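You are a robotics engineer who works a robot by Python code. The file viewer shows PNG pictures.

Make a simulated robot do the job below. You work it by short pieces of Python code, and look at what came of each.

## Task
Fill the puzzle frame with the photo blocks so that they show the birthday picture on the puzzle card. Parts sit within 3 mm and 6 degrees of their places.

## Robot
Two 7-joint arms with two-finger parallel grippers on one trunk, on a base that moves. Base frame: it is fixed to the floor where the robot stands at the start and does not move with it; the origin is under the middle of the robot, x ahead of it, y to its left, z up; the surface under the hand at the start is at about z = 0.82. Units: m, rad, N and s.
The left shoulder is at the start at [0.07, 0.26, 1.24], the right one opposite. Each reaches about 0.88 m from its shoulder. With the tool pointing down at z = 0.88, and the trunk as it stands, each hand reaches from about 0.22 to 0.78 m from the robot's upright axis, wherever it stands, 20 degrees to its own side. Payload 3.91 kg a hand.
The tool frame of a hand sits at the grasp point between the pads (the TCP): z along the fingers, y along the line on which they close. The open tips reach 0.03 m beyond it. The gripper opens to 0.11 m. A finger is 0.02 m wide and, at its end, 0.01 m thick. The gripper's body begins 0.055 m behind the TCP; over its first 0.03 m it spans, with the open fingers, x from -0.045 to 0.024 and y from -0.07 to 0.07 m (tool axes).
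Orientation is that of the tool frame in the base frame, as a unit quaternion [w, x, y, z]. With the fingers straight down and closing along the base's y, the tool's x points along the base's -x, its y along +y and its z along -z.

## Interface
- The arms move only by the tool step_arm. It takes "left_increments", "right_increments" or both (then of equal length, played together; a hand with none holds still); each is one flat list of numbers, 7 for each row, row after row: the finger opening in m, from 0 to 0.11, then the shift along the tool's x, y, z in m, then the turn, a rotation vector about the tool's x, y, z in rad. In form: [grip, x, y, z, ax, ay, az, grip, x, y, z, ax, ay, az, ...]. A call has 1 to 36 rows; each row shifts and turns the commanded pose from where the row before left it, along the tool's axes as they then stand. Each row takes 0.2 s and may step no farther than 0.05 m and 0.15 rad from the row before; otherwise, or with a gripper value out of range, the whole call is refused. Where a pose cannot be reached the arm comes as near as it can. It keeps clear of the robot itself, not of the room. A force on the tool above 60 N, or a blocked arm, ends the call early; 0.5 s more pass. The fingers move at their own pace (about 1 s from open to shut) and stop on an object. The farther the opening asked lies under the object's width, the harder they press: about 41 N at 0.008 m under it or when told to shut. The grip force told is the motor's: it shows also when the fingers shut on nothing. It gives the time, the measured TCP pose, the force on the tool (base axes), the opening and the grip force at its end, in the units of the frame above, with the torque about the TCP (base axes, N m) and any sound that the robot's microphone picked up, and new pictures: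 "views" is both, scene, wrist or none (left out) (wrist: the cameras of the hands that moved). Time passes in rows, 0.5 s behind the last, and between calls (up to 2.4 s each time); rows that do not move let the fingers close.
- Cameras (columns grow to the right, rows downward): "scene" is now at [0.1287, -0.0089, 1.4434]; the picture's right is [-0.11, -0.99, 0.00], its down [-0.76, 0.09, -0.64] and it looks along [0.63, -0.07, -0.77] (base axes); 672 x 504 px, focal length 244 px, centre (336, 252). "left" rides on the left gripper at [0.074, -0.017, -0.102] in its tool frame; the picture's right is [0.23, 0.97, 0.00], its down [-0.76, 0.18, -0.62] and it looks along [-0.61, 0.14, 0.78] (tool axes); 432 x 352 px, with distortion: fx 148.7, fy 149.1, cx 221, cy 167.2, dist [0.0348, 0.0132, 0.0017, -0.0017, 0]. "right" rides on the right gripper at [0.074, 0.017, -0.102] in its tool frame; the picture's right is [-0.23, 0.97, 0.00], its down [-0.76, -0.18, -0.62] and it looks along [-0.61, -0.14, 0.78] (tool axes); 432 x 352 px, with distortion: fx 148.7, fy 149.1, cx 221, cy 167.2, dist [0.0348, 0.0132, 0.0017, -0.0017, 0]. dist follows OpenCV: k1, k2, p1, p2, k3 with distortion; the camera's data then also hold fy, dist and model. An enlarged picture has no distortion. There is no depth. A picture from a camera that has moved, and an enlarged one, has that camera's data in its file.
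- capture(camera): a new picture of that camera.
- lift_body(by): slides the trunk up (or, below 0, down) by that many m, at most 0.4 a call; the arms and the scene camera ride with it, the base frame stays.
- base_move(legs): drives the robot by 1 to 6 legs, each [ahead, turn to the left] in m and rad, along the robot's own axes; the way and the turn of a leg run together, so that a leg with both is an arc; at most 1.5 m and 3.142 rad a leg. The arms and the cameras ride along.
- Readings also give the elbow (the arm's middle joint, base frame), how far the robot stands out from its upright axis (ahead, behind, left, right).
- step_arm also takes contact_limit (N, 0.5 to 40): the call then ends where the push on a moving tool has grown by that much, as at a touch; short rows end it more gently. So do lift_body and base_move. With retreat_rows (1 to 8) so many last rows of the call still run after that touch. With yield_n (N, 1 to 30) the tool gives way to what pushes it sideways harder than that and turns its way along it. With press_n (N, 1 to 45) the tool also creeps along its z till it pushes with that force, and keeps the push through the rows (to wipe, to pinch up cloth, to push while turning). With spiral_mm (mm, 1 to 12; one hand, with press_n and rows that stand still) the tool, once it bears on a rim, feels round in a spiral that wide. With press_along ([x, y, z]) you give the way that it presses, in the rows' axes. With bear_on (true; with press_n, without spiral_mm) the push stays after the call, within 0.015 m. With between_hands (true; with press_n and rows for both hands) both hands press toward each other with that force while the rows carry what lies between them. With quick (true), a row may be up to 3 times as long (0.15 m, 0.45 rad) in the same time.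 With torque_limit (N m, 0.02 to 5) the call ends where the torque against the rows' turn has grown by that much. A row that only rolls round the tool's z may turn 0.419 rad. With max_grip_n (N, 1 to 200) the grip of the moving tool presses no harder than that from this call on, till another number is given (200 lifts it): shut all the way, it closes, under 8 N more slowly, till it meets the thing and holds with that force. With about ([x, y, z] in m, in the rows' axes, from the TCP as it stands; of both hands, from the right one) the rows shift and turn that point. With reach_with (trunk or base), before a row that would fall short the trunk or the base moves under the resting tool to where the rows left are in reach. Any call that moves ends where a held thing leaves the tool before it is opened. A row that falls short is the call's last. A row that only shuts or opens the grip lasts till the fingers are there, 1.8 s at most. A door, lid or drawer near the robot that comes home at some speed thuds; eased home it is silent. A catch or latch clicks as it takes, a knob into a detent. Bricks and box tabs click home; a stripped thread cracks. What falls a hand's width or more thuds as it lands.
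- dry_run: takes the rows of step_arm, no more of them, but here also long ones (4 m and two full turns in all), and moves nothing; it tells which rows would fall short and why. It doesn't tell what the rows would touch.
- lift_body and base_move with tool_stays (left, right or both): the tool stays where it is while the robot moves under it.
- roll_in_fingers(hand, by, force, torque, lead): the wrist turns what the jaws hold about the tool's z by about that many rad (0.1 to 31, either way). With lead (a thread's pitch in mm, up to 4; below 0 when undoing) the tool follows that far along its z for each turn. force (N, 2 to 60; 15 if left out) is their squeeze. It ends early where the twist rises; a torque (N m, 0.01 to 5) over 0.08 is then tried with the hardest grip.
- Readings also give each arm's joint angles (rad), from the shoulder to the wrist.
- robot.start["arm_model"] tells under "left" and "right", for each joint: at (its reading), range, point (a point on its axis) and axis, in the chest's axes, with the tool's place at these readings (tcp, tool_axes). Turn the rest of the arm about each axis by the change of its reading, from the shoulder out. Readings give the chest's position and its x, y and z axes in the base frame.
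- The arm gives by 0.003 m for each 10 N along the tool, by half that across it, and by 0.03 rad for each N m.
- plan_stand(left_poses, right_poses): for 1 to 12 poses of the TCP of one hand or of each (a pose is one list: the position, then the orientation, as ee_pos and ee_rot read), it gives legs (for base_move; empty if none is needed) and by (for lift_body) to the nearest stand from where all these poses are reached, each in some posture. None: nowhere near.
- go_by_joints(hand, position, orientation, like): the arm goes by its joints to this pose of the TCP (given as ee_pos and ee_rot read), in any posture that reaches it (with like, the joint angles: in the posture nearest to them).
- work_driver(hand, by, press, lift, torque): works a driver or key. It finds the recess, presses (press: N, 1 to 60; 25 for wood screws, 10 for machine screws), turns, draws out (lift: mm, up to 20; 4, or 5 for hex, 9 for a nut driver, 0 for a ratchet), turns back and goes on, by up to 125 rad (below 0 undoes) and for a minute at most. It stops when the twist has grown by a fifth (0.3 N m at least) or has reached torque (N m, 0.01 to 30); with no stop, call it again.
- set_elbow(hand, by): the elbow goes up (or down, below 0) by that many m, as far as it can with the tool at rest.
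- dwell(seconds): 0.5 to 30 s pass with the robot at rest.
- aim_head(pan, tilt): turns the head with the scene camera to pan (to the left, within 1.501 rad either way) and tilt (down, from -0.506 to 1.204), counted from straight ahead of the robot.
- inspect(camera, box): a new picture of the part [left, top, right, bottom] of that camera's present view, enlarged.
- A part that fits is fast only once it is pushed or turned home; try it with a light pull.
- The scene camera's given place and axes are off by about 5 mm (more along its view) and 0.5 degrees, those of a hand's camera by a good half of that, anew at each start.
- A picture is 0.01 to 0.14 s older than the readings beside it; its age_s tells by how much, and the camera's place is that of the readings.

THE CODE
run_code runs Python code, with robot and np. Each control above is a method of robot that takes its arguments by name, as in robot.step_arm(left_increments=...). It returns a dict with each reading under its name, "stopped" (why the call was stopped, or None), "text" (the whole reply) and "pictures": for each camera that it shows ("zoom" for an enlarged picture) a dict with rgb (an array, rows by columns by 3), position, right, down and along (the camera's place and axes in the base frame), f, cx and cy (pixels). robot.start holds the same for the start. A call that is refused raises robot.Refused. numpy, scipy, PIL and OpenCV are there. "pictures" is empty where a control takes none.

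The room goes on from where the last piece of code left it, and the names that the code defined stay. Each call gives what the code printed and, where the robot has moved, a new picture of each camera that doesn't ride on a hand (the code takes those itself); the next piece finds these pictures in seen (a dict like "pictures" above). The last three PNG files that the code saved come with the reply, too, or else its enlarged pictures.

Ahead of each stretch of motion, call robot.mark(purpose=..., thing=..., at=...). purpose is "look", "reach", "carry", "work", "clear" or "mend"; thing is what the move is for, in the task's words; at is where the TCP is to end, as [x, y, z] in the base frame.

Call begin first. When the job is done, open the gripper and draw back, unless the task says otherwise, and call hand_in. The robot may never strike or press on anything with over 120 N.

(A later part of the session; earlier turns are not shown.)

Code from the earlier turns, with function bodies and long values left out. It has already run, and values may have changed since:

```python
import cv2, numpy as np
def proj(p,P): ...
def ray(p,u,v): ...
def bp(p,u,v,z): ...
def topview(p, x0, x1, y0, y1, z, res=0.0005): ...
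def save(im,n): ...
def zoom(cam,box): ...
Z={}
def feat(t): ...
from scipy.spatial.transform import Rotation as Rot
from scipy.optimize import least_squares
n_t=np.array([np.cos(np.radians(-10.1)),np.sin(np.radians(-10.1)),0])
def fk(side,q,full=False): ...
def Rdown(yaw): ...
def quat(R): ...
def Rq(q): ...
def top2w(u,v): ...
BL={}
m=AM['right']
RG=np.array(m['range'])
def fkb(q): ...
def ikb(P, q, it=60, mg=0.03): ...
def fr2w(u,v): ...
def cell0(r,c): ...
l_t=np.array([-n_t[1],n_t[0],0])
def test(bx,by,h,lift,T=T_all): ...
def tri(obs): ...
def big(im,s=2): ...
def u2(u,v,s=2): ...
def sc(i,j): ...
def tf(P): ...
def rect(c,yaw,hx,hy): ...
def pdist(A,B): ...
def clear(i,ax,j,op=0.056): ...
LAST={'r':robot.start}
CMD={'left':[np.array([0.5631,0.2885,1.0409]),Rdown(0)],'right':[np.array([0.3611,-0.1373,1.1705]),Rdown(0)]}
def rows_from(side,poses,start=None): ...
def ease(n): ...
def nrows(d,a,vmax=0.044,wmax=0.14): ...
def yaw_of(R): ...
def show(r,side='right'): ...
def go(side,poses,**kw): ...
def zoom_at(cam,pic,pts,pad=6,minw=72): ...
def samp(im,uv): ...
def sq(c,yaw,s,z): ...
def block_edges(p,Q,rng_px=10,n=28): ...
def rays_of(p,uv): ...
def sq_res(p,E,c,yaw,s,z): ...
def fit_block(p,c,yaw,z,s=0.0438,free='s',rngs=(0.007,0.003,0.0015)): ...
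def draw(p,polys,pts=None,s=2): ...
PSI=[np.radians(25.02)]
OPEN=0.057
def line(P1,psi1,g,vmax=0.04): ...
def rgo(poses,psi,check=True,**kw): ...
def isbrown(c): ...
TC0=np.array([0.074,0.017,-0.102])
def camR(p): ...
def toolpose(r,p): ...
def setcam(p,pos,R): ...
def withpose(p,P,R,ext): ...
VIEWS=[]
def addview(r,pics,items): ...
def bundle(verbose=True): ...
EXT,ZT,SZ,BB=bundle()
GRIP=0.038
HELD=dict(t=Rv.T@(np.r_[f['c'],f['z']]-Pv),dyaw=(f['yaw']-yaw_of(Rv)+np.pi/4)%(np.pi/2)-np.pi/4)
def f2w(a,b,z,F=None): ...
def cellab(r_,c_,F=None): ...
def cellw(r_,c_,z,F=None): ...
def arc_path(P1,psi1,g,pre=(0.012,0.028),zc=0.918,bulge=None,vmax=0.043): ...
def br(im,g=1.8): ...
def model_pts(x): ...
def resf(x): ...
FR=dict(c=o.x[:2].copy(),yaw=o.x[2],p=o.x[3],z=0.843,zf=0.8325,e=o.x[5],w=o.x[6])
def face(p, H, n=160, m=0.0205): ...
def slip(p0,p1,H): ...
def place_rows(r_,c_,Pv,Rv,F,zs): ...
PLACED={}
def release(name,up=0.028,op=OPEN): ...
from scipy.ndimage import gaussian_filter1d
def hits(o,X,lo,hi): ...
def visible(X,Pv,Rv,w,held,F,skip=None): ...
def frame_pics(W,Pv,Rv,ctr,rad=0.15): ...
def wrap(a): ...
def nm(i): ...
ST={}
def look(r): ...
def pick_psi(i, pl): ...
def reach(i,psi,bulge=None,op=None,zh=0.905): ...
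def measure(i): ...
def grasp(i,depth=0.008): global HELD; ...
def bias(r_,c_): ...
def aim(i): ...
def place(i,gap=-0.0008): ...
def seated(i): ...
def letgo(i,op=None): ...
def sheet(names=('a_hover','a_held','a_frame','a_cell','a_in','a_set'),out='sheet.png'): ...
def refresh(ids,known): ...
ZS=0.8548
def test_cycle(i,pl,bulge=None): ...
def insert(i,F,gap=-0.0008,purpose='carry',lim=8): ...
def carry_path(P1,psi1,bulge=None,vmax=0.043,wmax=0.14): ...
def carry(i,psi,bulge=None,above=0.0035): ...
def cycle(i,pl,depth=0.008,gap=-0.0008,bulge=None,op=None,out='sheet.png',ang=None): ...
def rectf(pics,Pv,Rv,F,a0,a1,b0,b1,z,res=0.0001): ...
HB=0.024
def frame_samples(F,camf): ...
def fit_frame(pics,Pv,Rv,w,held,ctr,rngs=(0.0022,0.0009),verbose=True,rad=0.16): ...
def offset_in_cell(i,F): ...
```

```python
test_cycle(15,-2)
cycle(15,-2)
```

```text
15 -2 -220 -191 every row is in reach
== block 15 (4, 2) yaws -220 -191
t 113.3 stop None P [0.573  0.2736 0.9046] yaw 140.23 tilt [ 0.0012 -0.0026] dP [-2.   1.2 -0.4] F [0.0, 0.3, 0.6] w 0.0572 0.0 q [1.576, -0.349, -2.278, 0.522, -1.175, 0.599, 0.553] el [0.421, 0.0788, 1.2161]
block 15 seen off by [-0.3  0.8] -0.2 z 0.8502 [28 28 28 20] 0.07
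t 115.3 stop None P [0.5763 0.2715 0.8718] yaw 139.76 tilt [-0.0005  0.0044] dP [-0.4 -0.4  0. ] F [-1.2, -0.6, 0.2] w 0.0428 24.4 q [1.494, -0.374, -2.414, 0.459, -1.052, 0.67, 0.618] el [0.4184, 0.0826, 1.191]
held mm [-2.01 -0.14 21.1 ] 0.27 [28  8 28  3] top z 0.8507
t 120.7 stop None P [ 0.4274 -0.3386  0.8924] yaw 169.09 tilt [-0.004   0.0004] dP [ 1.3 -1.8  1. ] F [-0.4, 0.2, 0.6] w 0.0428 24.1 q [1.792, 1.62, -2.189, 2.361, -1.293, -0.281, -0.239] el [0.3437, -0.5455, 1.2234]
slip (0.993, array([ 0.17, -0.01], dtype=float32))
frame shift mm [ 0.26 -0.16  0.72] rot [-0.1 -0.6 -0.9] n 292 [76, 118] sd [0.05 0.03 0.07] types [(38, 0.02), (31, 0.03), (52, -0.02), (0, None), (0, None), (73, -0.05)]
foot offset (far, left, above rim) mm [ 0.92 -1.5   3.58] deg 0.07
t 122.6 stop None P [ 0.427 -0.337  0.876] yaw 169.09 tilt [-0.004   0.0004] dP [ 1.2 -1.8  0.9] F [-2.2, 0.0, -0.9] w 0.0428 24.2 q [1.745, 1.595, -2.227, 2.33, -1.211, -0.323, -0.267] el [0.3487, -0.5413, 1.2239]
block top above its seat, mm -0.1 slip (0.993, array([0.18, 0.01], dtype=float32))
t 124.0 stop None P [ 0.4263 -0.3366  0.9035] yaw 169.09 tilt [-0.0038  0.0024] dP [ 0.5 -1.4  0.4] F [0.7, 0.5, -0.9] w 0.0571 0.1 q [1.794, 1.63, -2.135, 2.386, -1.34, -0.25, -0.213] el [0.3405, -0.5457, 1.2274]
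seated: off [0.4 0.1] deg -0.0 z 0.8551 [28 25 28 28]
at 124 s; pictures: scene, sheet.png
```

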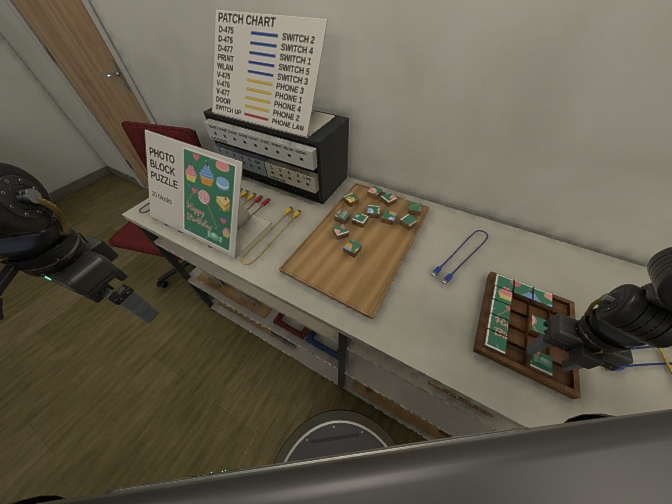

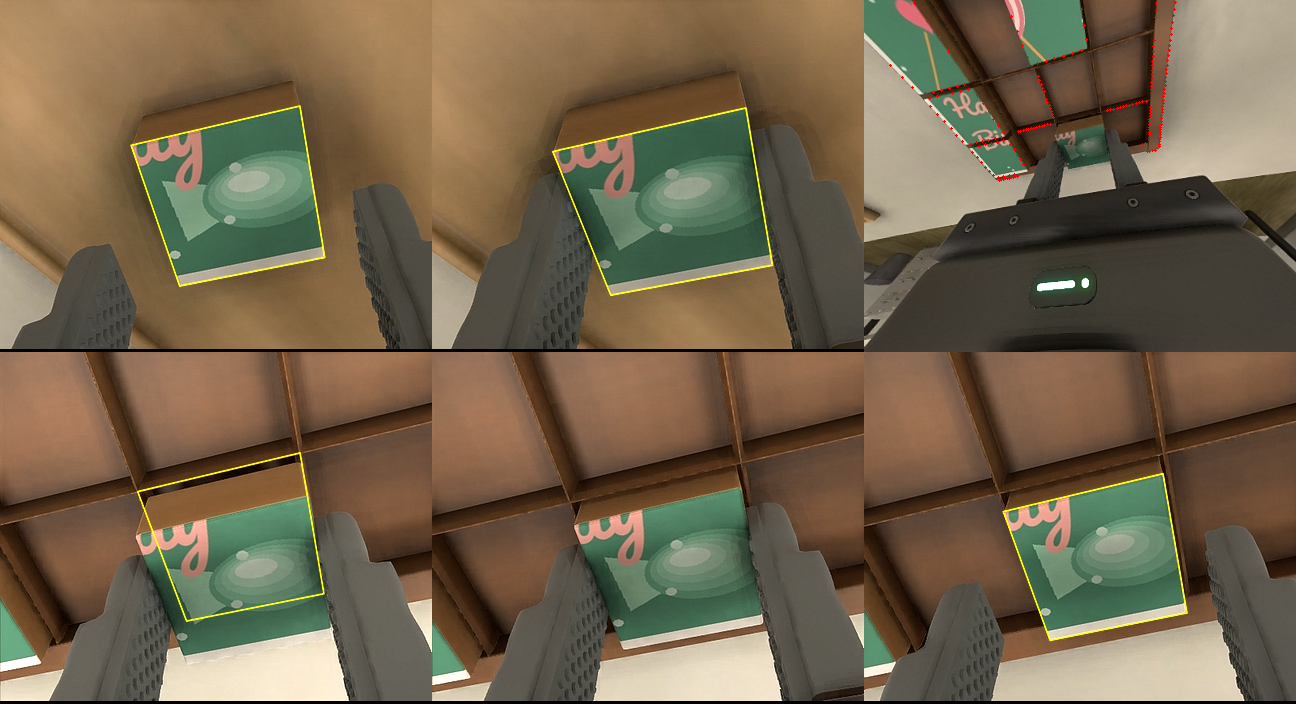

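```python
q_=withpose(Z['ru'],VIEWS[0]['P'],VIEWS[0]['R'],EXT)
for nm_,uv in (('shelf edge',(200,100)),('shelf edge',(100,108)),('top edge',(200,112)),('base front',(200,79))):
    print(nm_,[round(float(bp(q_,*uv,z)@n_t),3) for z in (0.05,0.15,0.3,0.5,0.82)])
print('scene shelf',[round(float(bp(Z['u'],400,250,z)@n_t),3) for z in (0.05,0.1,0.15,0.3)])
REM=[0,1,2,3,4,5,6,7,8,11,13]
TB=np.array([list(BL[i]['w'])+[z] for i in REM for z in (0.87,0.92)]+[list(cellw(*BL[i]['cell'],z)) for i in REM for z in (0.874,0.924)])
RG0=np.array(m['range'])
fam=np.array([[1.6,0.3,-2.0,1.3,-1.2,0.1,0],[1.7,1.3,-2.1,1.8,-1.2,0,0],[1.6,2.2,-2.2,1.6,-1.2,0,0],[1.4,0.8,-2.4,0.5,-1.1,0.7,0]])
def testB(bx,by,h,lift,mg):
    global RG
    RG=RG0.copy(); RG[0]=[0.7,2.6]; RG[2,1]=-1.2; RG[3,0]=0.3; RG[4,1]=0
    Pc=(TB-[bx,by,1.24+lift])@Rot.from_euler('z',h).as_matrix()
    q,err,pts,R=ikb(np.repeat(Pc,len(fam),0),np.tile(fam,(len(TB),1)),it=40,mg=mg); RG=RG0.copy()
    e=err.reshape(len(TB),-1); return e.min(1).reshape(-1,2).max(1),q.reshape(len(TB),-1,7)[np.arange(len(TB)),e.argmin(1)]
out=[]
for lat in (0.17,0.21,0.25,0.29):
  for hd in (38,44,50,56):
    for lf in (0,-0.06,-0.12):
        b_=n_t*0.025+l_t*lat; e,_=testB(b_[0],b_[1],np.radians(hd),lf,0.1)
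        out.append((round(e.max()*1000,1),lat,hd,lf,{(('b' if k<11 else 'c')+str(REM[k%11])):round(float(e[k])*1000) for k in np.where(e>0.001)[0]}))
for o_ in sorted(out,key=lambda t:t[0])[:22]: print(o_)
```

```text
shelf edge [0.342, 0.339, 0.335, 0.329, 0.319]
shelf edge [0.345, 0.342, 0.337, 0.331, 0.32]
top edge [0.382, 0.376, 0.367, 0.354, 0.334]
base front [0.277, 0.279, 0.283, 0.287, 0.295]
scene shelf [0.352, 0.344, 0.336, 0.312]
(np.float64(6.3), 0.21, 50, 0, {'b0': 6, 'c8': 4})
(np.float64(10.2), 0.25, 50, 0, {'c8': 10})
(np.float64(10.8), 0.25, 44, 0, {'b0': 11})
(np.float64(11.1), 0.29, 44, 0, {'b0': 2, 'c1': 11})
(np.float64(14.9), 0.29, 38, -0.06, {'b0': 15, 'c6': 1})
(np.float64(17.6), 0.29, 38, 0, {'b0': 18})
(np.float64(17.7), 0.17, 50, 0, {'b0': 18})
(np.float64(21.4), 0.21, 44, 0, {'b0': 21})
(np.float64(23.5), 0.25, 38, -0.06, {'b0': 24, 'c6': 4})
(np.float64(27.4), 0.25, 38, 0, {'b0': 27, 'b1': 2})
(np.float64(30.7), 0.17, 44, -0.06, {'b0': 30, 'b1': 4, 'c2': 4, 'c6': 28, 'c8': 31})
(np.float64(32.5), 0.25, 44, -0.06, {'b0': 9, 'b6': 17, 'c6': 32, 'c7': 2, 'c8': 3})
(np.float64(33.9), 0.21, 44, -0.06, {'b0': 19, 'c6': 34, 'c7': 3, 'c8': 20})
(np.float64(34.0), 0.17, 44, 0, {'b0': 34, 'b1': 4})
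(np.float64(34.1), 0.21, 38, -0.06, {'b0': 34, 'b1': 9})
(np.float64(35.8), 0.29, 50, 0, {'c1': 36, 'c8': 31})
(np.float64(36.2), 0.29, 50, -0.06, {'b2': 17, 'b4': 16, 'b5': 36, 'b6': 23, 'b8': 22, 'b11': 2, 'b13': 33, 'c1': 7, 'c6': 32, 'c7': 9, 'c8': 10})
(np.float64(37.9), 0.29, 44, -0.06, {'b0': 2, 'b5': 3, 'b6': 38, 'b13': 4, 'c6': 24})
(np.float64(39.1), 0.21, 38, 0, {'b0': 39, 'b1': 10})
(np.float64(43.2), 0.21, 38, -0.12, {'b0': 41, 'b1': 14, 'c6': 37, 'c8': 43})
(np.float64(44.2), 0.25, 38, -0.12, {'b0': 29, 'b1': 14, 'b2': 2, 'b6': 16, 'c2': 1, 'c6': 44, 'c8': 34})
(np.float64(44.2), 0.29, 38, -0.12, {'b0': 23, 'b1': 3, 'b2': 7, 'b5': 2, 'b6': 40, 'c6': 44, 'c7': 1, 'c8': 22})
at 124 s; pictures: none, as the robot has not moved
```

```python
out=[]
for lat in (0.19,0.22,0.25,0.28):
  for hd in (43,46,49,52,55):
    for lf in (-0.02,0.01,0.04):
        b_=n_t*0.03+l_t*lat; e,_=testB(b_[0],b_[1],np.radians(hd),lf,0.08)
        out.append((round(float(e.max())*1000,1),lat,hd,lf,{(('b' if k<11 else 'c')+str(REM[k%11])):round(float(e[k])*1000) for k in np.where(e>0.001)[0]}))
for o_ in sorted(out,key=lambda t:t[0])[:24]: print(o_)
b_=n_t*0.03+l_t*0.24; e,qq=testB(b_[0],b_[1],np.radians(48),0.0,0.08)
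for k in range(22): print('bc'[k>10],REM[k%11],qq[2*k,:6].round(2),qq[2*k+1,:6].round(2))
print(LAST['r']['text'])
```

```text
(0.0, 0.25, 46, -0.02, {})
(0.0, 0.25, 49, 0.01, {})
(0.0, 0.28, 43, -0.02, {})
(1.5, 0.25, 46, 0.01, {'b0': 2})
(1.7, 0.22, 49, 0.01, {'b0': 2})
(2.3, 0.28, 43, 0.01, {'b0': 2, 'c1': 2})
(3.1, 0.25, 49, 0.04, {'c1': 3, 'c8': 1})
(3.4, 0.22, 49, -0.02, {'b6': 3})
(5.3, 0.25, 49, -0.02, {'b6': 5})
(5.5, 0.25, 46, 0.04, {'b0': 6})
(5.6, 0.22, 49, 0.04, {'b0': 6})
(6.2, 0.28, 49, -0.02, {'b5': 3, 'b13': 6, 'c1': 4})
(6.4, 0.22, 46, -0.02, {'b0': 6})
(6.4, 0.25, 43, -0.02, {'b0': 6})
(7.3, 0.19, 49, -0.02, {'b0': 7, 'c6': 2})
(7.5, 0.28, 46, 0.01, {'c1': 8})
(8.8, 0.28, 46, -0.02, {'b6': 9})
(9.1, 0.22, 46, 0.01, {'b0': 9})
(9.1, 0.25, 43, 0.01, {'b0': 9})
(9.2, 0.19, 52, -0.02, {'b6': 9, 'c6': 8, 'c8': 7})
(9.9, 0.19, 49, 0.01, {'b0': 10})
(12.7, 0.19, 52, 0.01, {'b0': 3, 'c8': 13})
(13.3, 0.28, 43, 0.04, {'b0': 6, 'c1': 13})
(13.4, 0.22, 46, 0.04, {'b0': 13})
b 0 [ 1.45  0.76 -2.45  0.38 -0.98  0.81] [ 1.55  0.77 -2.39  0.38 -1.17  0.75]
b 1 [ 1.5   1.02 -2.11  0.69 -1.13  0.42] [ 1.65  1.06 -2.13  0.76 -1.24  0.38]
b 2 [ 1.57  1.26 -2.17  0.88 -1.09  0.37] [ 1.6   1.31 -1.92  0.86 -1.33  0.21]
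b 3 [ 1.57  0.91 -2.1   1.02 -1.11  0.27] [ 1.58  0.96 -1.85  1.02 -1.34  0.15]
b 4 [ 1.62  1.22 -2.07  1.37 -1.13  0.1 ] [ 1.57  1.27 -1.78  1.39 -1.36  0.04]
b 5 [ 1.65  1.37 -2.09  1.44 -1.14  0.07] [ 1.65  1.42 -1.87  1.47 -1.35  0.03]
b 6 [ 1.39  1.51 -1.78  1.4  -1.18  0.05] [ 1.84  1.55 -2.06  1.44 -1.36  0.04]
b 7 [ 1.67  1.06 -2.13  1.61 -1.09  0.03] [ 1.56  1.13 -1.76  1.63 -1.38 -0.02]
b 8 [ 1.66  1.23 -2.1   1.65 -1.12 -0.  ] [ 1.56  1.28 -1.76  1.68 -1.38 -0.02]
b 11 [ 1.69  1.14 -2.16  1.93 -1.1  -0.11] [ 1.68  1.2  -1.93  1.99 -1.32 -0.07]
b 13 [ 1.38  1.35 -1.8   2.2  -1.26 -0.27] [ 1.66  1.37 -1.92  2.28 -1.36 -0.15]
c 0 [ 1.51  2.46 -1.99  1.63 -1.11  0.02] [ 1.35  2.48 -1.89  1.7  -1.1   0.11]
c 1 [ 1.78  2.1  -2.05  0.58 -1.32  0.19] [ 1.45  2.14 -2.    0.83 -1.2   0.4 ]
c 2 [ 1.23  2.45 -2.26  1.63 -0.65  0.21] [ 1.07  2.48 -2.17  1.7  -0.62  0.29]
c 3 [ 1.42  2.38 -2.17  1.26 -0.92  0.31] [ 1.19  2.38 -2.13  1.37 -0.79  0.42]
c 4 [ 1.71  2.31 -1.92  0.92 -1.31  0.08] [ 1.43  2.31 -1.94  1.09 -1.19  0.3 ]
c 5 [ 1.7   2.37 -1.89  1.21 -1.32 -0.  ] [ 1.43  2.36 -1.87  1.33 -1.21  0.19]
c 6 [ 1.12  2.48 -2.34  1.9  -0.48  0.06] [ 0.9   2.48 -2.28  1.97 -0.35  0.14]
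c 7 [ 1.28  2.48 -2.16  1.79 -0.78  0.07] [ 1.04  2.48 -2.11  1.87 -0.63  0.18]
c 8 [ 1.2   2.48 -2.42  1.55 -0.49  0.31] [ 0.99  2.47 -2.41  1.63 -0.33  0.39]
c 11 [ 1.36  2.48 -2.21  1.41 -0.83  0.27] [ 1.12  2.47 -2.22  1.51 -0.65  0.4 ]
c 13 [ 1.54  2.35 -1.98  1.47 -1.14  0.07] [ 1.42  2.37 -1.84  1.53 -1.21  0.12]
time: 124.0
left_ee_pos: [0.195, 0.4553, 1.0989]
left_ee_rot: [0.001, 0.03, 1.0, 0.001]
left_contact_force: [0.4, 0.7, 0.9]
left_ft_torque: [0.0, 0.01, 0.01]
left_grip_width: 0.11
left_grip_force: 0.1
left_joint angles: [2.342, 0.908, -2.103, 2.429, -1.297, 0.37, 2.52]
left_elbow: [0.0074, 0.6028, 1.4055]
right_ee_pos: [0.4263, -0.3366, 0.9035]
right_ee_rot: [-0.001, 0.995, -0.095, -0.002]
right_contact_force: [0.7, 0.5, -0.9]
right_ft_torque: [0.02, -0.01, -0.01]
right_grip_width: 0.0571
right_grip_force: 0.1
right_joint angles: [1.794, 1.63, -2.135, 2.386, -1.34, -0.25, -0.213]
right_elbow: [0.3405, -0.5457, 1.2274]
right joints allow a turn about the tool's z of: [3.142, -2.793]
trunk travel left (down, up): [-0.75, 0.19]
robot x, y, heading: [0.0003, -0.003, 0.439]
stands out: [0.418, 0.284, 0.619, 0.711]
chest position: [-0.0009, 0.0003, 1.2422]
chest axes: [[0.9058, 0.4237, -0.0002], [-0.4237, 0.9058, 0.0001], [0.0002, 0.0, 1.0]]
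head pan, tilt: [-0.113, 0.878]
at 124 s; pictures: none, as the robot has not moved
```

```python
hB=np.radians(48); b_=n_t*0.029+l_t*0.25
e,qq=testB(b_[0],b_[1],hB,0.0,0.08); print(e.round(4))
q0=qq.copy(); q0[:,6]=0; _,Rr,_,_=fkb(q0); Y0=np.array([yaw_of(R) for R in Rr])+hB; Y0=np.where(Y0>0,Y0-2*np.pi,Y0)
for k,i in enumerate(REM):
    print(i,BL[i]['cell'],{pl:(round(np.degrees(pick_psi(i,pl)[0])),round(Y0[2*k]-pick_psi(i,pl)[0],1),round(Y0[22+2*k]-pick_psi(i,pl)[1],1)) for pl in (0,-1,-2,-3,-4)})
P0=CMD['right'][0]; P1=P0+[0,0,0.05]
robot.mark(purpose='clear',thing='hand above the blocks before the drive',at=P1.tolist())
rgo(line(P1,PSI[0],OPEN),PSI[0])
h0=0.4375; hd=np.arctan2(b_[1],b_[0]); L=np.linalg.norm(b_[:2])
Pn=Rot.from_euler('z',hB-h0).apply(P1)+[b_[0],b_[1],0]
robot.mark(purpose='reach',thing='photo blocks at the far end of the tray',at=Pn.tolist())
r=robot.base_move(legs=[[0,float(hd-h0)],[float(L),0],[0,float(hB-hd)]]); LAST['r']=r; print(r['text']); print(b_,Pn)
```

```text
[0. 0. 0. 0. 0. 0. 0. 0. 0. 0. 0. 0. 0. 0. 0. 0. 0. 0. 0. 0. 0. 0.]
0 (2, 1) {0: (163, np.float64(-6.8), np.float64(-4.6)), -1: (73, np.float64(-5.3), np.float64(-3.0)), -2: (-17, np.float64(-3.7), np.float64(-1.4)), -3: (-107, np.float64(-2.1), np.float64(0.2)), -4: (-197, np.float64(-0.6), np.float64(1.7))}
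1 (0, 3) {0: (-128, np.float64(-1.8), np.float64(-4.8)), -1: (-218, np.float64(-0.3), np.float64(-3.2)), -2: (-308, np.float64(1.3), np.float64(-1.6)), -3: (-398, np.float64(2.9), np.float64(-0.1)), -4: (-488, np.float64(4.4), np.float64(1.5))}
2 (3, 2) {0: (99, np.float64(-5.9), np.float64(-4.6)), -1: (9, np.float64(-4.3), np.float64(-3.0)), -2: (-81, np.float64(-2.8), np.float64(-1.4)), -3: (-171, np.float64(-1.2), np.float64(0.1)), -4: (-261, np.float64(0.4), np.float64(1.7))}
3 (2, 3) {0: (143, np.float64(-6.2), np.float64(-4.9)), -1: (53, np.float64(-4.6), np.float64(-3.3)), -2: (-37, np.float64(-3.1), np.float64(-1.8)), -3: (-127, np.float64(-1.5), np.float64(-0.2)), -4: (-217, np.float64(0.1), np.float64(1.4))}
4 (1, 3) {0: (99, np.float64(-5.4), np.float64(-5.0)), -1: (9, np.float64(-3.9), np.float64(-3.4)), -2: (-81, np.float64(-2.3), np.float64(-1.8)), -3: (-171, np.float64(-0.7), np.float64(-0.2)), -4: (-261, np.float64(0.8), np.float64(1.3))}
5 (1, 2) {0: (-95, np.float64(-2.2), np.float64(-4.6)), -1: (-185, np.float64(-0.6), np.float64(-3.0)), -2: (-275, np.float64(0.9), np.float64(-1.5)), -3: (-365, np.float64(2.5), np.float64(0.1)), -4: (-455, np.float64(4.1), np.float64(1.7))}
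6 (4, 1) {0: (-120, np.float64(-1.9), np.float64(-4.4)), -1: (-210, np.float64(-0.3), np.float64(-2.8)), -2: (-300, np.float64(1.3), np.float64(-1.3)), -3: (-390, np.float64(2.8), np.float64(0.3)), -4: (-480, np.float64(4.4), np.float64(1.9))}
7 (3, 1) {0: (-102, np.float64(-1.6), np.float64(-4.5)), -1: (-192, np.float64(-0.0), np.float64(-2.9)), -2: (-282, np.float64(1.6), np.float64(-1.3)), -3: (-372, np.float64(3.1), np.float64(0.3)), -4: (-462, np.float64(4.7), np.float64(1.8))}
8 (4, 3) {0: (-12, np.float64(-3.3), np.float64(-4.6)), -1: (-102, np.float64(-1.7), np.float64(-3.0)), -2: (-192, np.float64(-0.1), np.float64(-1.4)), -3: (-282, np.float64(1.4), np.float64(0.1)), -4: (-372, np.float64(3.0), np.float64(1.7))}
11 (3, 3) {0: (-49, np.float64(-2.3), np.float64(-4.7)), -1: (-139, np.float64(-0.7), np.float64(-3.1)), -2: (-229, np.float64(0.8), np.float64(-1.6)), -3: (-319, np.float64(2.4), np.float64(0.0)), -4: (-409, np.float64(4.0), np.float64(1.6))}
13 (1, 1) {0: (164, np.float64(-5.9), np.float64(-4.7)), -1: (74, np.float64(-4.4), np.float64(-3.1)), -2: (-16, np.float64(-2.8), np.float64(-1.5)), -3: (-106, np.float64(-1.2), np.float64(0.0)), -4: (-196, np.float64(0.3), np.float64(1.6))}
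t 125.2 stop None P [ 0.426  -0.3353  0.9536] yaw 169.09 tilt [-0.0038  0.0024] dP [ 0.2 -0.1  0.5] F [0.4, 0.2, -0.9] w 0.0571 0.0 q [1.344, 1.648, -1.496, 2.47, -1.463, -0.101, -0.127] el [0.3355, -0.5464, 1.2492]
time: 133.4
left_ee_pos: [-0.147, 0.6568, 1.0992]
left_ee_rot: [0.0, -0.382, 0.924, 0.003]
left_contact_force: [0.0, 0.0, 0.1]
left_ft_torque: [0.0, 0.0, -0.02]
left_grip_width: 0.11
left_grip_force: 0.2
left_joint angles: [2.33, 0.908, -2.101, 2.431, -1.295, 0.356, 2.524]
left_elbow: [-0.3819, 0.6163, 1.4121]
right_ee_pos: [0.5957, 0.3024, 0.9522]
right_ee_rot: [-0.003, 0.947, 0.321, 0.0]
right_contact_force: [-0.1, 0.0, 0.2]
right_ft_torque: [0.01, -0.01, 0.0]
right_grip_width: 0.0571
right_grip_force: 0.0
right_joint angles: [1.344, 1.653, -1.497, 2.475, -1.457, -0.11, -0.126]
right_elbow: [0.6962, 0.0946, 1.2471]
trunk travel left (down, up): [-0.757, 0.183]
robot x, y, heading: [0.0619, 0.2048, 1.282]
stands out: [0.418, 0.284, 0.619, 0.71]
chest position: [0.0622, 0.2061, 1.2472]
chest axes: [[0.2856, 0.9583, -0.0001], [-0.9583, 0.2856, 0.0001], [0.0001, 0.0001, 1.0]]
head pan, tilt: [-0.113, 0.878]
stops so far: 1
stopped in leg 2: the robot was blocked (the scanner: something stands in the base's way); the commanded pose is now the measured one
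[0.07239227 0.24104016 0.        ] [0.59518482 0.09822451 0.95310047]
at 133 s; pictures: scene
```

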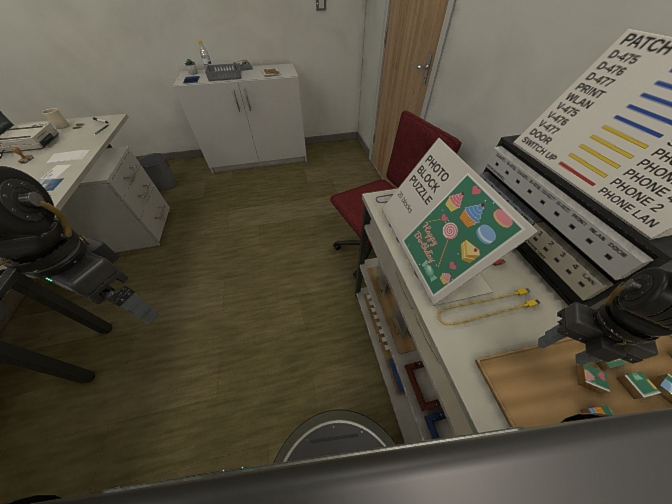

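```python
S2=r['pictures']['scene']
zz=zoom('scene',[300,360,460,480]); save(br(zz['rgb'],2.0),'a.png')
bx,by=0.0622,0.2058; print(np.array([bx,by,0])@n_t,np.array([bx,by,0])@l_t)
for hd in (38,42,46,49,52,55,58):
    for lf in (-0.03,0,0.03):
        e,_=testB(bx,by,np.radians(hd),lf,0.05)
        print(hd,lf,{(('b' if k<11 else 'c')+str(REM[k%11])):round(float(e[k])*1000) for k in np.where(e>0.001)[0]})
```

```text
0.02514562556467901 0.21351856480166065
38 -0.03 {'b0': 32, 'b1': 4}
38 0 {'b0': 35, 'b1': 6}
38 0.03 {'b0': 40, 'b1': 10}
42 -0.03 {'b0': 21}
42 0 {'b0': 23}
42 0.03 {'b0': 27}
46 -0.03 {'b0': 10}
46 0 {'b0': 17}
46 0.03 {'b0': 16}
49 -0.03 {'b0': 3}
49 0 {'b0': 4}
49 0.03 {'b0': 8}
52 -0.03 {'b6': 6}
52 0 {}
52 0.03 {}
55 -0.03 {'b5': 11, 'c8': 18}
55 0 {'c8': 21}
55 0.03 {'c6': 5, 'c8': 26}
58 -0.03 {'b2': 10, 'b13': 7, 'c6': 16, 'c8': 44, 'c11': 6}
58 0 {'c6': 22, 'c8': 48, 'c11': 8}
58 0.03 {'c2': 4, 'c6': 29, 'c8': 52, 'c11': 11}
at 133 s; pictures: a.png
```

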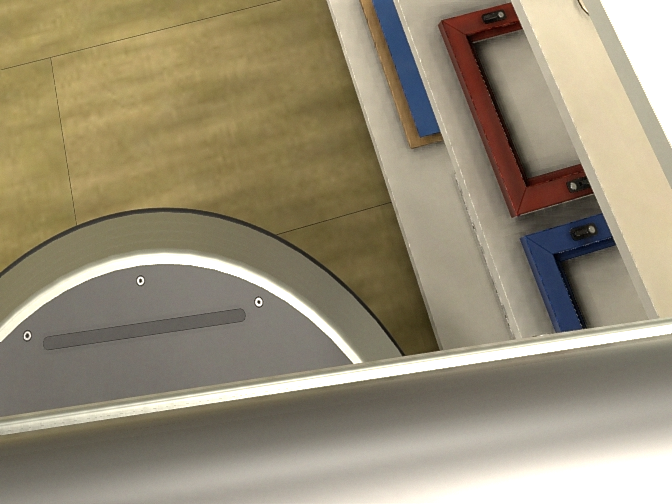

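```python
hB=np.radians(53); Pc=np.array(r['right_ee_pos']); Pn=Rot.from_euler('z',hB-1.2812).apply(Pc-[bx,by,0])+[bx,by,0]
robot.mark(purpose='reach',thing='photo blocks at the far end of the tray',at=Pn.tolist())
r=robot.base_move(legs=[[0,float(hB-1.2812)]]); LAST['r']=r; print(r['text'])
def resync(r,near):
    rc=robot.capture(camera='right')['pictures']['right']; P,R,_,_=toolpose(r,rc); y=yaw_of(R); y=near+wrap(y-near)
    CMD['right']=[P,Rdown(y)]; PSI[0]=y; print('resync',P,np.degrees(y),R[:2,2])
resync(r,np.radians(-163))
for i,pl in ((0,-3),(1,-3),(1,-1),(3,-3),(5,-2),(2,-4),(2,-2),(6,-1),(6,-3),(4,-3),(8,-3),(7,-2),(11,-2),(13,-3)): test_cycle(i,pl)
```

```text
time: 135.2
left_ee_pos: [0.025, 0.7033, 1.0985]
left_ee_rot: [0.0, -0.208, 0.978, 0.001]
left_contact_force: [0.1, 0.3, 0.0]
left_ft_torque: [0.0, 0.01, 0.02]
left_grip_width: 0.11
left_grip_force: 0.0
left_joint angles: [2.328, 0.908, -2.101, 2.431, -1.295, 0.354, 2.524]
left_elbow: [-0.2081, 0.7464, 1.4079]
right_ee_pos: [0.5945, 0.1066, 0.9535]
right_ee_rot: [-0.002, 0.99, 0.144, 0.001]
right_contact_force: [-0.3, 0.5, 0.1]
right_ft_torque: [-0.02, 0.02, 0.02]
right_grip_width: 0.0571
right_grip_force: 0.1
right_joint angles: [1.342, 1.653, -1.496, 2.475, -1.456, -0.11, -0.126]
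right_elbow: [0.609, -0.1265, 1.2483]
trunk travel left (down, up): [-0.757, 0.183]
robot x, y, heading: [0.0621, 0.2036, 0.921]
stands out: [0.418, 0.284, 0.62, 0.709]
chest position: [0.0616, 0.2077, 1.2471]
chest axes: [[0.608, 0.794, -0.0002], [-0.794, 0.608, -0.0007], [-0.0004, 0.0006, 1.0]]
head pan, tilt: [-0.113, 0.878]
stops so far: 1
resync [0.59416937 0.1064414  0.95308175] -163.45748572495853 [0.00078402 0.00479158]
0 -3 -107 -281 every row is in reach
1 -3 -398 -281 every row is in reach
1 -1 -218 -101 every row is in reach
3 -3 -127 -281 every row is in reach
5 -2 -275 -191 every row is in reach
2 -4 -261 -371 every row is in reach
2 -2 -81 -191 every row is in reach
6 -1 -210 -101 every row is in reach
6 -3 -390 -281 every row is in reach
4 -3 -171 -281 every row is in reach
8 -3 -282 -281 every row is in reach
7 -2 -282 -191 every row is in reach
11 -2 -229 -191 every row is in reach
13 -3 -106 -281 every row is in reach
at 135 s; pictures: scene
```

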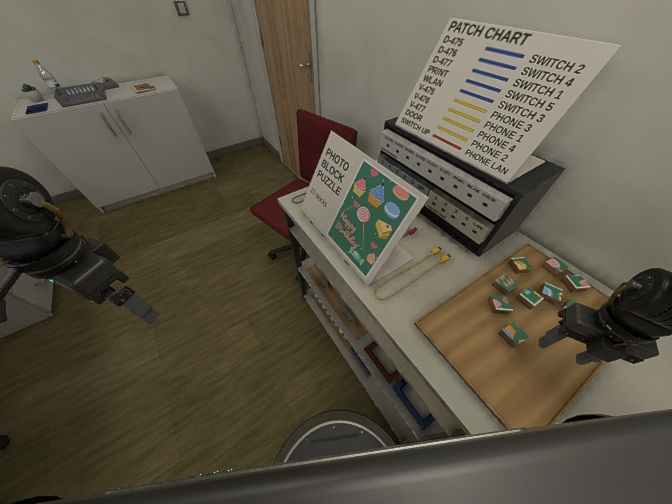

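```python
S2=r['pictures']['scene']
print('back edge',tf(bp(Z['t1'],400,27,0.821)),tf(bp(Z['t1'],640,37,0.821)),'box feet',tf(bp(S2,480,257,0.821)),tf(bp(S2,516,230,0.821)))
for i in REM: print(i,tf(np.r_[BL[i]['w'],0])[:2])
test_cycle(3,-5); test_cycle(3,-4)
a,b=pick_psi(0,-3)
try: reach(0,a); measure(0)
finally: sheet()
save(big(ST['W']['rgb']),'w.png')
```

```text
back edge [0.972 0.274 0.821] [0.971 0.105 0.821] box feet [0.765 0.476 0.821] [0.982 0.481 0.821]
0 [0.898 0.327]
1 [0.885 0.262]
2 [0.878 0.157]
3 [0.812 0.39 ]
4 [0.789 0.286]
5 [0.787 0.223]
6 [0.796 0.153]
7 [0.708 0.375]
8 [0.724 0.311]
11 [0.638 0.345]
13 [0.588 0.275]
3 -5 -307 -461 every row is in reach
3 -4 -217 -371 every row is in reach
t 138.0 stop None P [0.9412 0.1637 0.9069] yaw -106.35 tilt [-0.0052  0.0036] dP [-0.1 -1.1  1.9] F [-0.1, -0.2, 0.7] w 0.0571 0.1 q [1.485, 0.817, -2.429, 0.323, -1.1, 0.833, -2.196] el [0.6831, 0.1583, 1.1975]
block 0 seen off by [-5.3 -1.6] -1.1 z 0.8514 [28 28 28 28] 0.12
at 138 s; pictures: scene, sheet.png, w.png
```

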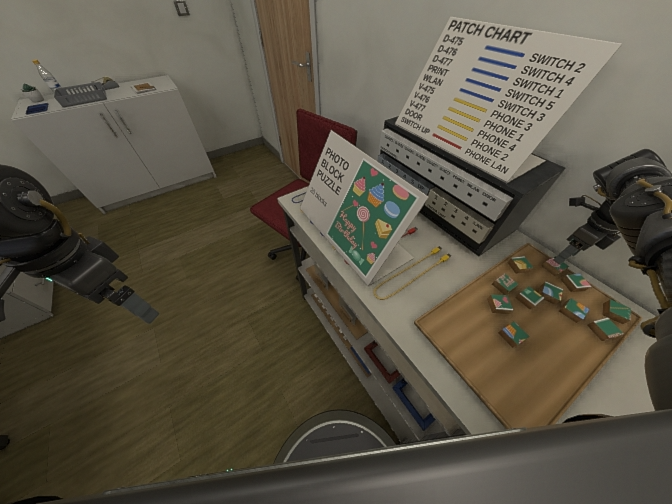

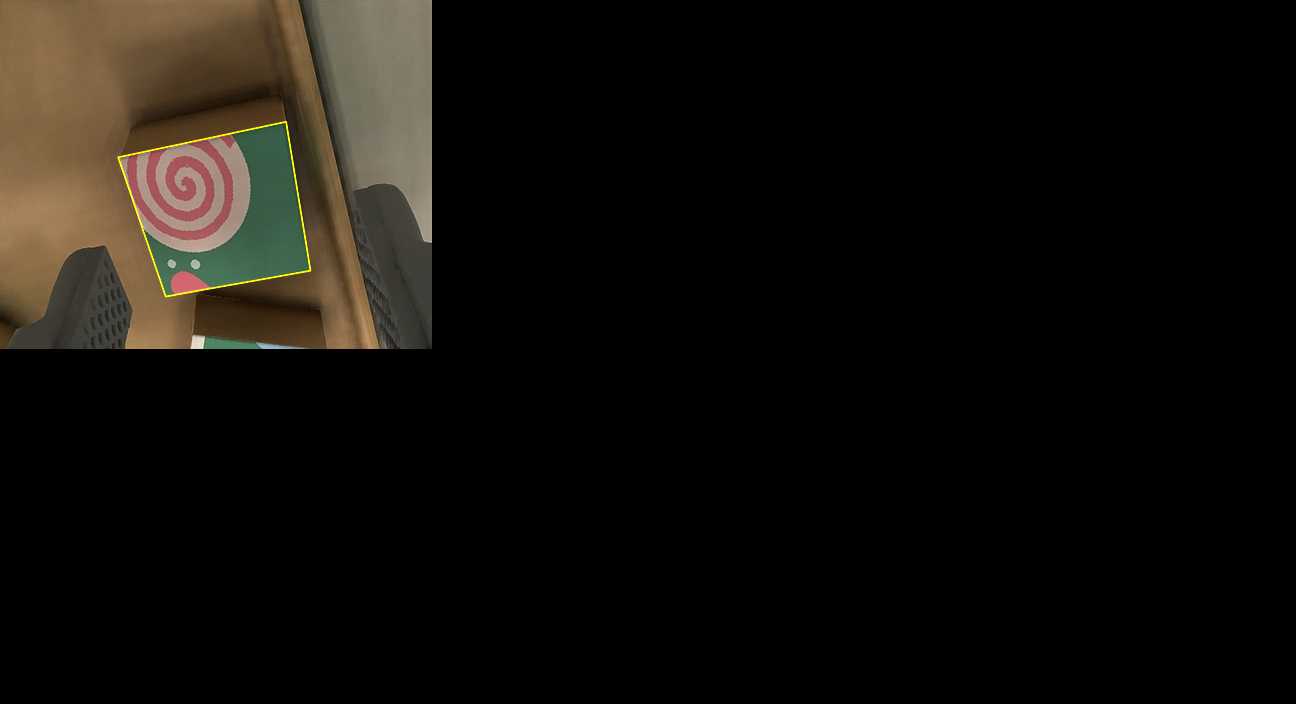

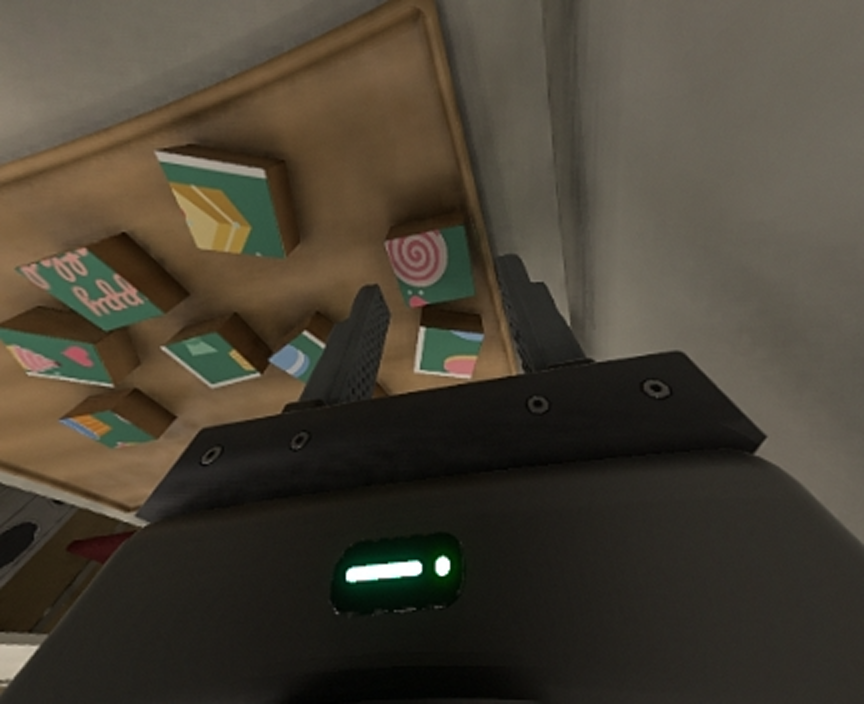

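```python
def remeasure(ids,upd=True,shift=None):
    W,Pv,Rv=ST['W'],ST['Pv'],ST['Rv']; qW=withpose(W,Pv,Rv,EXT)
    for i in ids:
        b=BL[i]; c0=b['w']+(0 if shift is None else shift); Q=sq(c0,b['yaw'],0.07,ZT); uv=proj(qW,sq(c0,b['yaw'],0.046,ZT))
        if uv.min()<2 or uv[:,0].max()>430 or not visible(np.array([[*c0,ZT]]),Pv,Rv,0.057,False,FR)[0]: continue
        q=withpose(zoom_at('right',qW,Q,pad=4),Pv,Rv,EXT); f=fit_block(q,c0,b['yaw'],ZT,s=SZ,free='s')
        if f is None: continue
        ok=np.sort(f['n'])[0]>=6 and abs(f['s']-SZ)<0.0012
        print(i,((f['c']-b['w'])*1000).round(1),round(np.degrees(f['yaw']-b['yaw']),1),round(f['s'],4),f['n'],ok)
        if ok and upd: b['w']=f['c']; b['yaw']=f['yaw']; b['ok']=True
remeasure([1,3,4,7,8,11,13],shift=np.array([-0.003,-0.001]))
try: grasp(0)
finally: sheet()
```

```text
1 [-6.1 -2.2] -0.2 0.0441 [28 28 28 28] True
3 [-5.2 -1.9] -0.1 0.0441 [25 28 28 27] True
7 [-4.9 -1.6] 0.0 0.0442 [28 28 26 18] True
8 [-5.4 -1.9] 0.0 0.0442 [14 28 28 28] True
t 140.0 stop None P [0.9359 0.1659 0.8727] yaw -107.98 tilt [-0.0051  0.0037] dP [-0.1  1.5  0.3] F [0.5, 0.3, 0.4] w 0.0431 24.4 q [1.396, 0.808, -2.356, 0.297, -1.058, 0.803, -2.152] el [0.6791, 0.1625, 1.1742]
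held mm [-1.41 -0.2  23.1 ] 0.4 [27 20 28  1] top z 0.8499
at 140 s; pictures: scene, sheet.png
```

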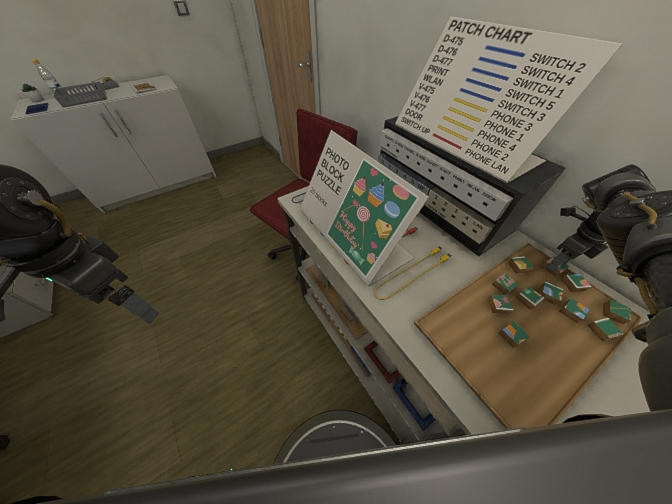

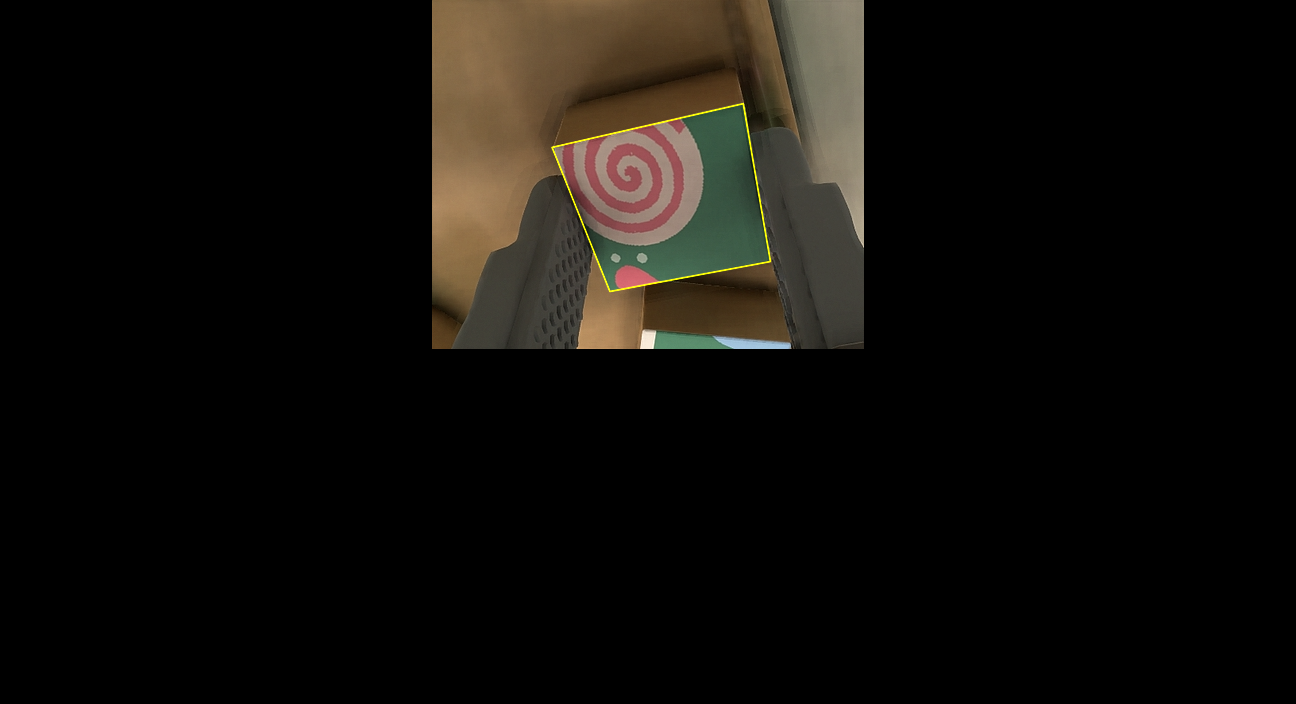

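```python
SH=np.array([-0.005,-0.0018])
for i in (2,4,5,6,11,13): BL[i]['w']=BL[i]['w']+SH
FR0=dict(FR); FR['c']=FR['c']+SH*0.7
i=0; psi=b; P1=cellw(2,1,0.909); P1[:2]-=(Rdown(psi)@HELD['t'])[:2]
poses=carry_path(P1,psi)[:-4]
robot.mark(purpose='carry',thing=nm(0),at=[float(P1[0]),float(P1[1]),0.877])
look(rgo(poses,psi,views='wrist'))
W,Pv,Rv=ST['W'],ST['Pv'],ST['Rv']; cw=cellw(2,1,0.843)
pics=frame_pics(W,Pv,Rv,cw); F=fit_frame(pics,Pv,Rv,0.043,True,cw,rngs=(0.004,0.002,0.0009)); offset_in_cell(0,F)
qW=withpose(W,Pv,Rv,EXT); save(draw(qW,[],proj(qW,F['pts'])),'w.png')
im=br(rectf(pics,Pv,Rv,F,-0.14,0.14,-0.115,0.115,0.843+F['dz'],0.00025),1.6); p=FR['p']
for a_ in np.arange(-2.5,2.6)*p:
    for x in range(0,im.shape[1],40): cv2.line(im,(x,int(round((0.14-a_)*4e3))),(x+8,int(round((0.14-a_)*4e3))),(0,255,255),1)
for b2 in np.arange(-2,2.1)*p:
    for y in range(0,im.shape[0],40): cv2.line(im,(int(round((0.115-b2)*4e3)),y),(int(round((0.115-b2)*4e3)),y+8),(0,255,255),1)
save(im,'a.png')
```

```text
t 146.1 stop None P [ 0.5223 -0.3109  0.909 ] yaw 79.45 tilt [-0.0008  0.0072] dP [ 0.1 -1.1 -1. ] F [-0.8, -0.6, -0.6] w 0.0431 24.1 q [1.311, 2.524, -2.021, 1.703, -0.948, 0.143, 0.274] el [0.3294, -0.2674, 1.3057]
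frame shift mm [ 3.84  1.93 -0.27] rot [-0.2  1.3 -0.8] n 442 [191, 108] sd [0.04 0.04 0.06] types [(67, -0.01), (35, -0.02), (60, 0.02), (0, None), (0, None), (137, 0.08)]
foot offset (far, left, above rim) mm [-2.76 -2.16 19.25] deg 0.52
at 146 s; pictures: scene, w.png, a.png
```

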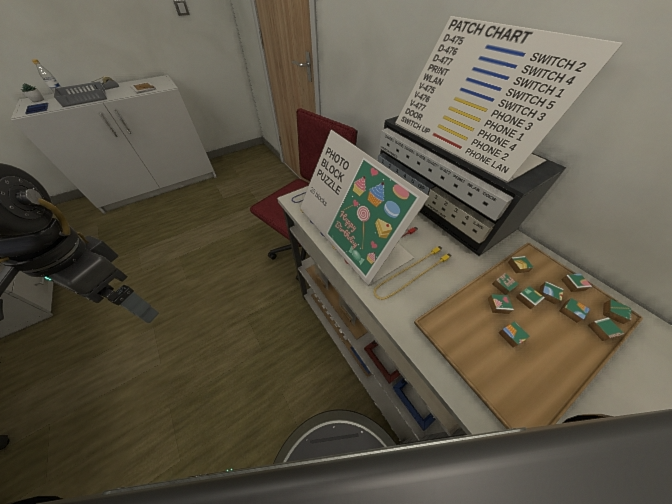

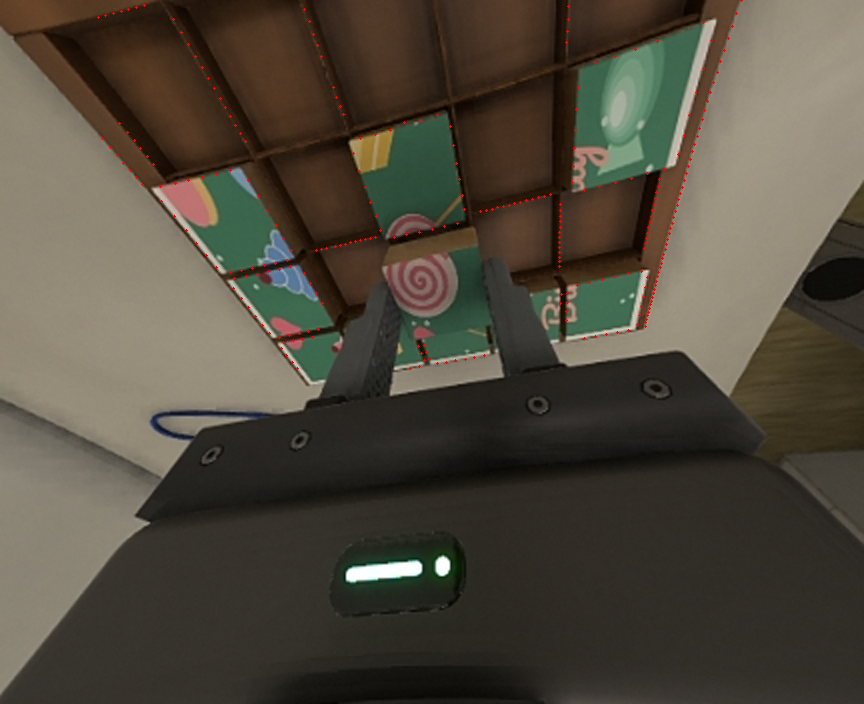

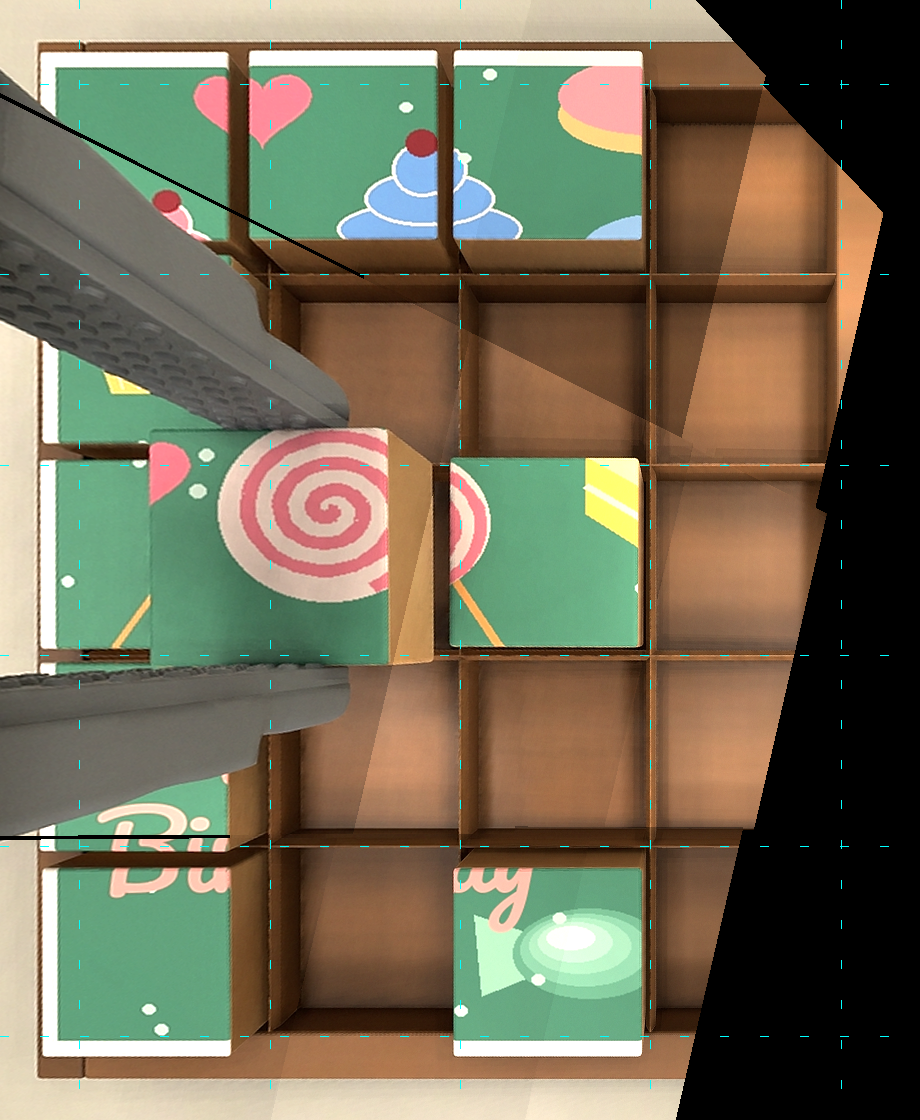

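```python
FR=dict(FR0); FR['c']=FR['c']+np.array([0.0002,0.0004])
def lower(i,F,above=0.005):
    o,dy=offset_in_cell(i,F); d=Rot.from_euler('z',F['yaw']).apply(np.r_[bias(*BL[i]['cell'])*0.7-o[:2],0]); P0=CMD['right'][0]; psi=PSI[0]-dy
    z1=ZS+HELD['t'][2]+0.0105+above
    poses=[(GRIP,np.r_[(P0+d)[:2],P0[2]+(z1-P0[2])*s],Rdown(psi)) for s in (0.1,0.4,0.8,1)]
    robot.mark(purpose='carry',thing=nm(i),at=[float(poses[-1][1][0]),float(poses[-1][1][1]),0.877])
    look(rgo(poses,psi,views='wrist'))
try:
    lower(0,F); aim(0); insert(0,ST['F']); letgo(0)
finally: sheet()
```

```text
foot offset (far, left, above rim) mm [-2.76 -2.16 19.25] deg 0.52
t 147.3 stop None P [ 0.5267 -0.3075  0.8922] yaw 79.04 tilt [0.0008 0.0085] dP [ 1.4  0.6 -1.2] F [0.8, 0.0, 0.2] w 0.0431 24.2 q [1.316, 2.482, -2.101, 1.686, -0.866, 0.136, 0.304] el [0.3436, -0.2704, 1.303]
slip (0.993, array([0.2 , 0.01], dtype=float32))
frame shift mm [ 0.77 -0.37  0.31] rot [-0.6  0.4 -0.2] n 427 [180, 77] sd [0.05 0.04 0.06] types [(65, 0.01), (24, 0.07), (50, 0.01), (0, None), (0, None), (118, 0.11)]
foot offset (far, left, above rim) mm [0.6  1.55 1.55] deg 0.05
t 149.0 stop None P [ 0.5255 -0.3082  0.8781] yaw 79.13 tilt [0.0046 0.0038] dP [1.  1.4 1. ] F [0.6, 0.2, 3.5] w 0.0431 24.0 q [1.349, 2.471, -2.142, 1.663, -0.848, 0.117, 0.291] el [0.3429, -0.2707, 1.2918]
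block top above its seat, mm -0.0 slip (0.993, array([0.22, 0.01], dtype=float32))
t 150.8 stop None P [ 0.5248 -0.3096  0.9022] yaw 78.97 tilt [0.0046 0.0038] dP [ 0.3 -0.  -2.9] F [-0.8, -0.4, -0.5] w 0.0573 0.0 q [1.274, 2.485, -2.1, 1.702, -0.836, 0.15, 0.319] el [0.3431, -0.2647, 1.3183]
seated: off [ 0.4 -1.3] deg 0.1 z 0.8539 [28 28 13 24]
at 151 s; pictures: scene, sheet.png
```

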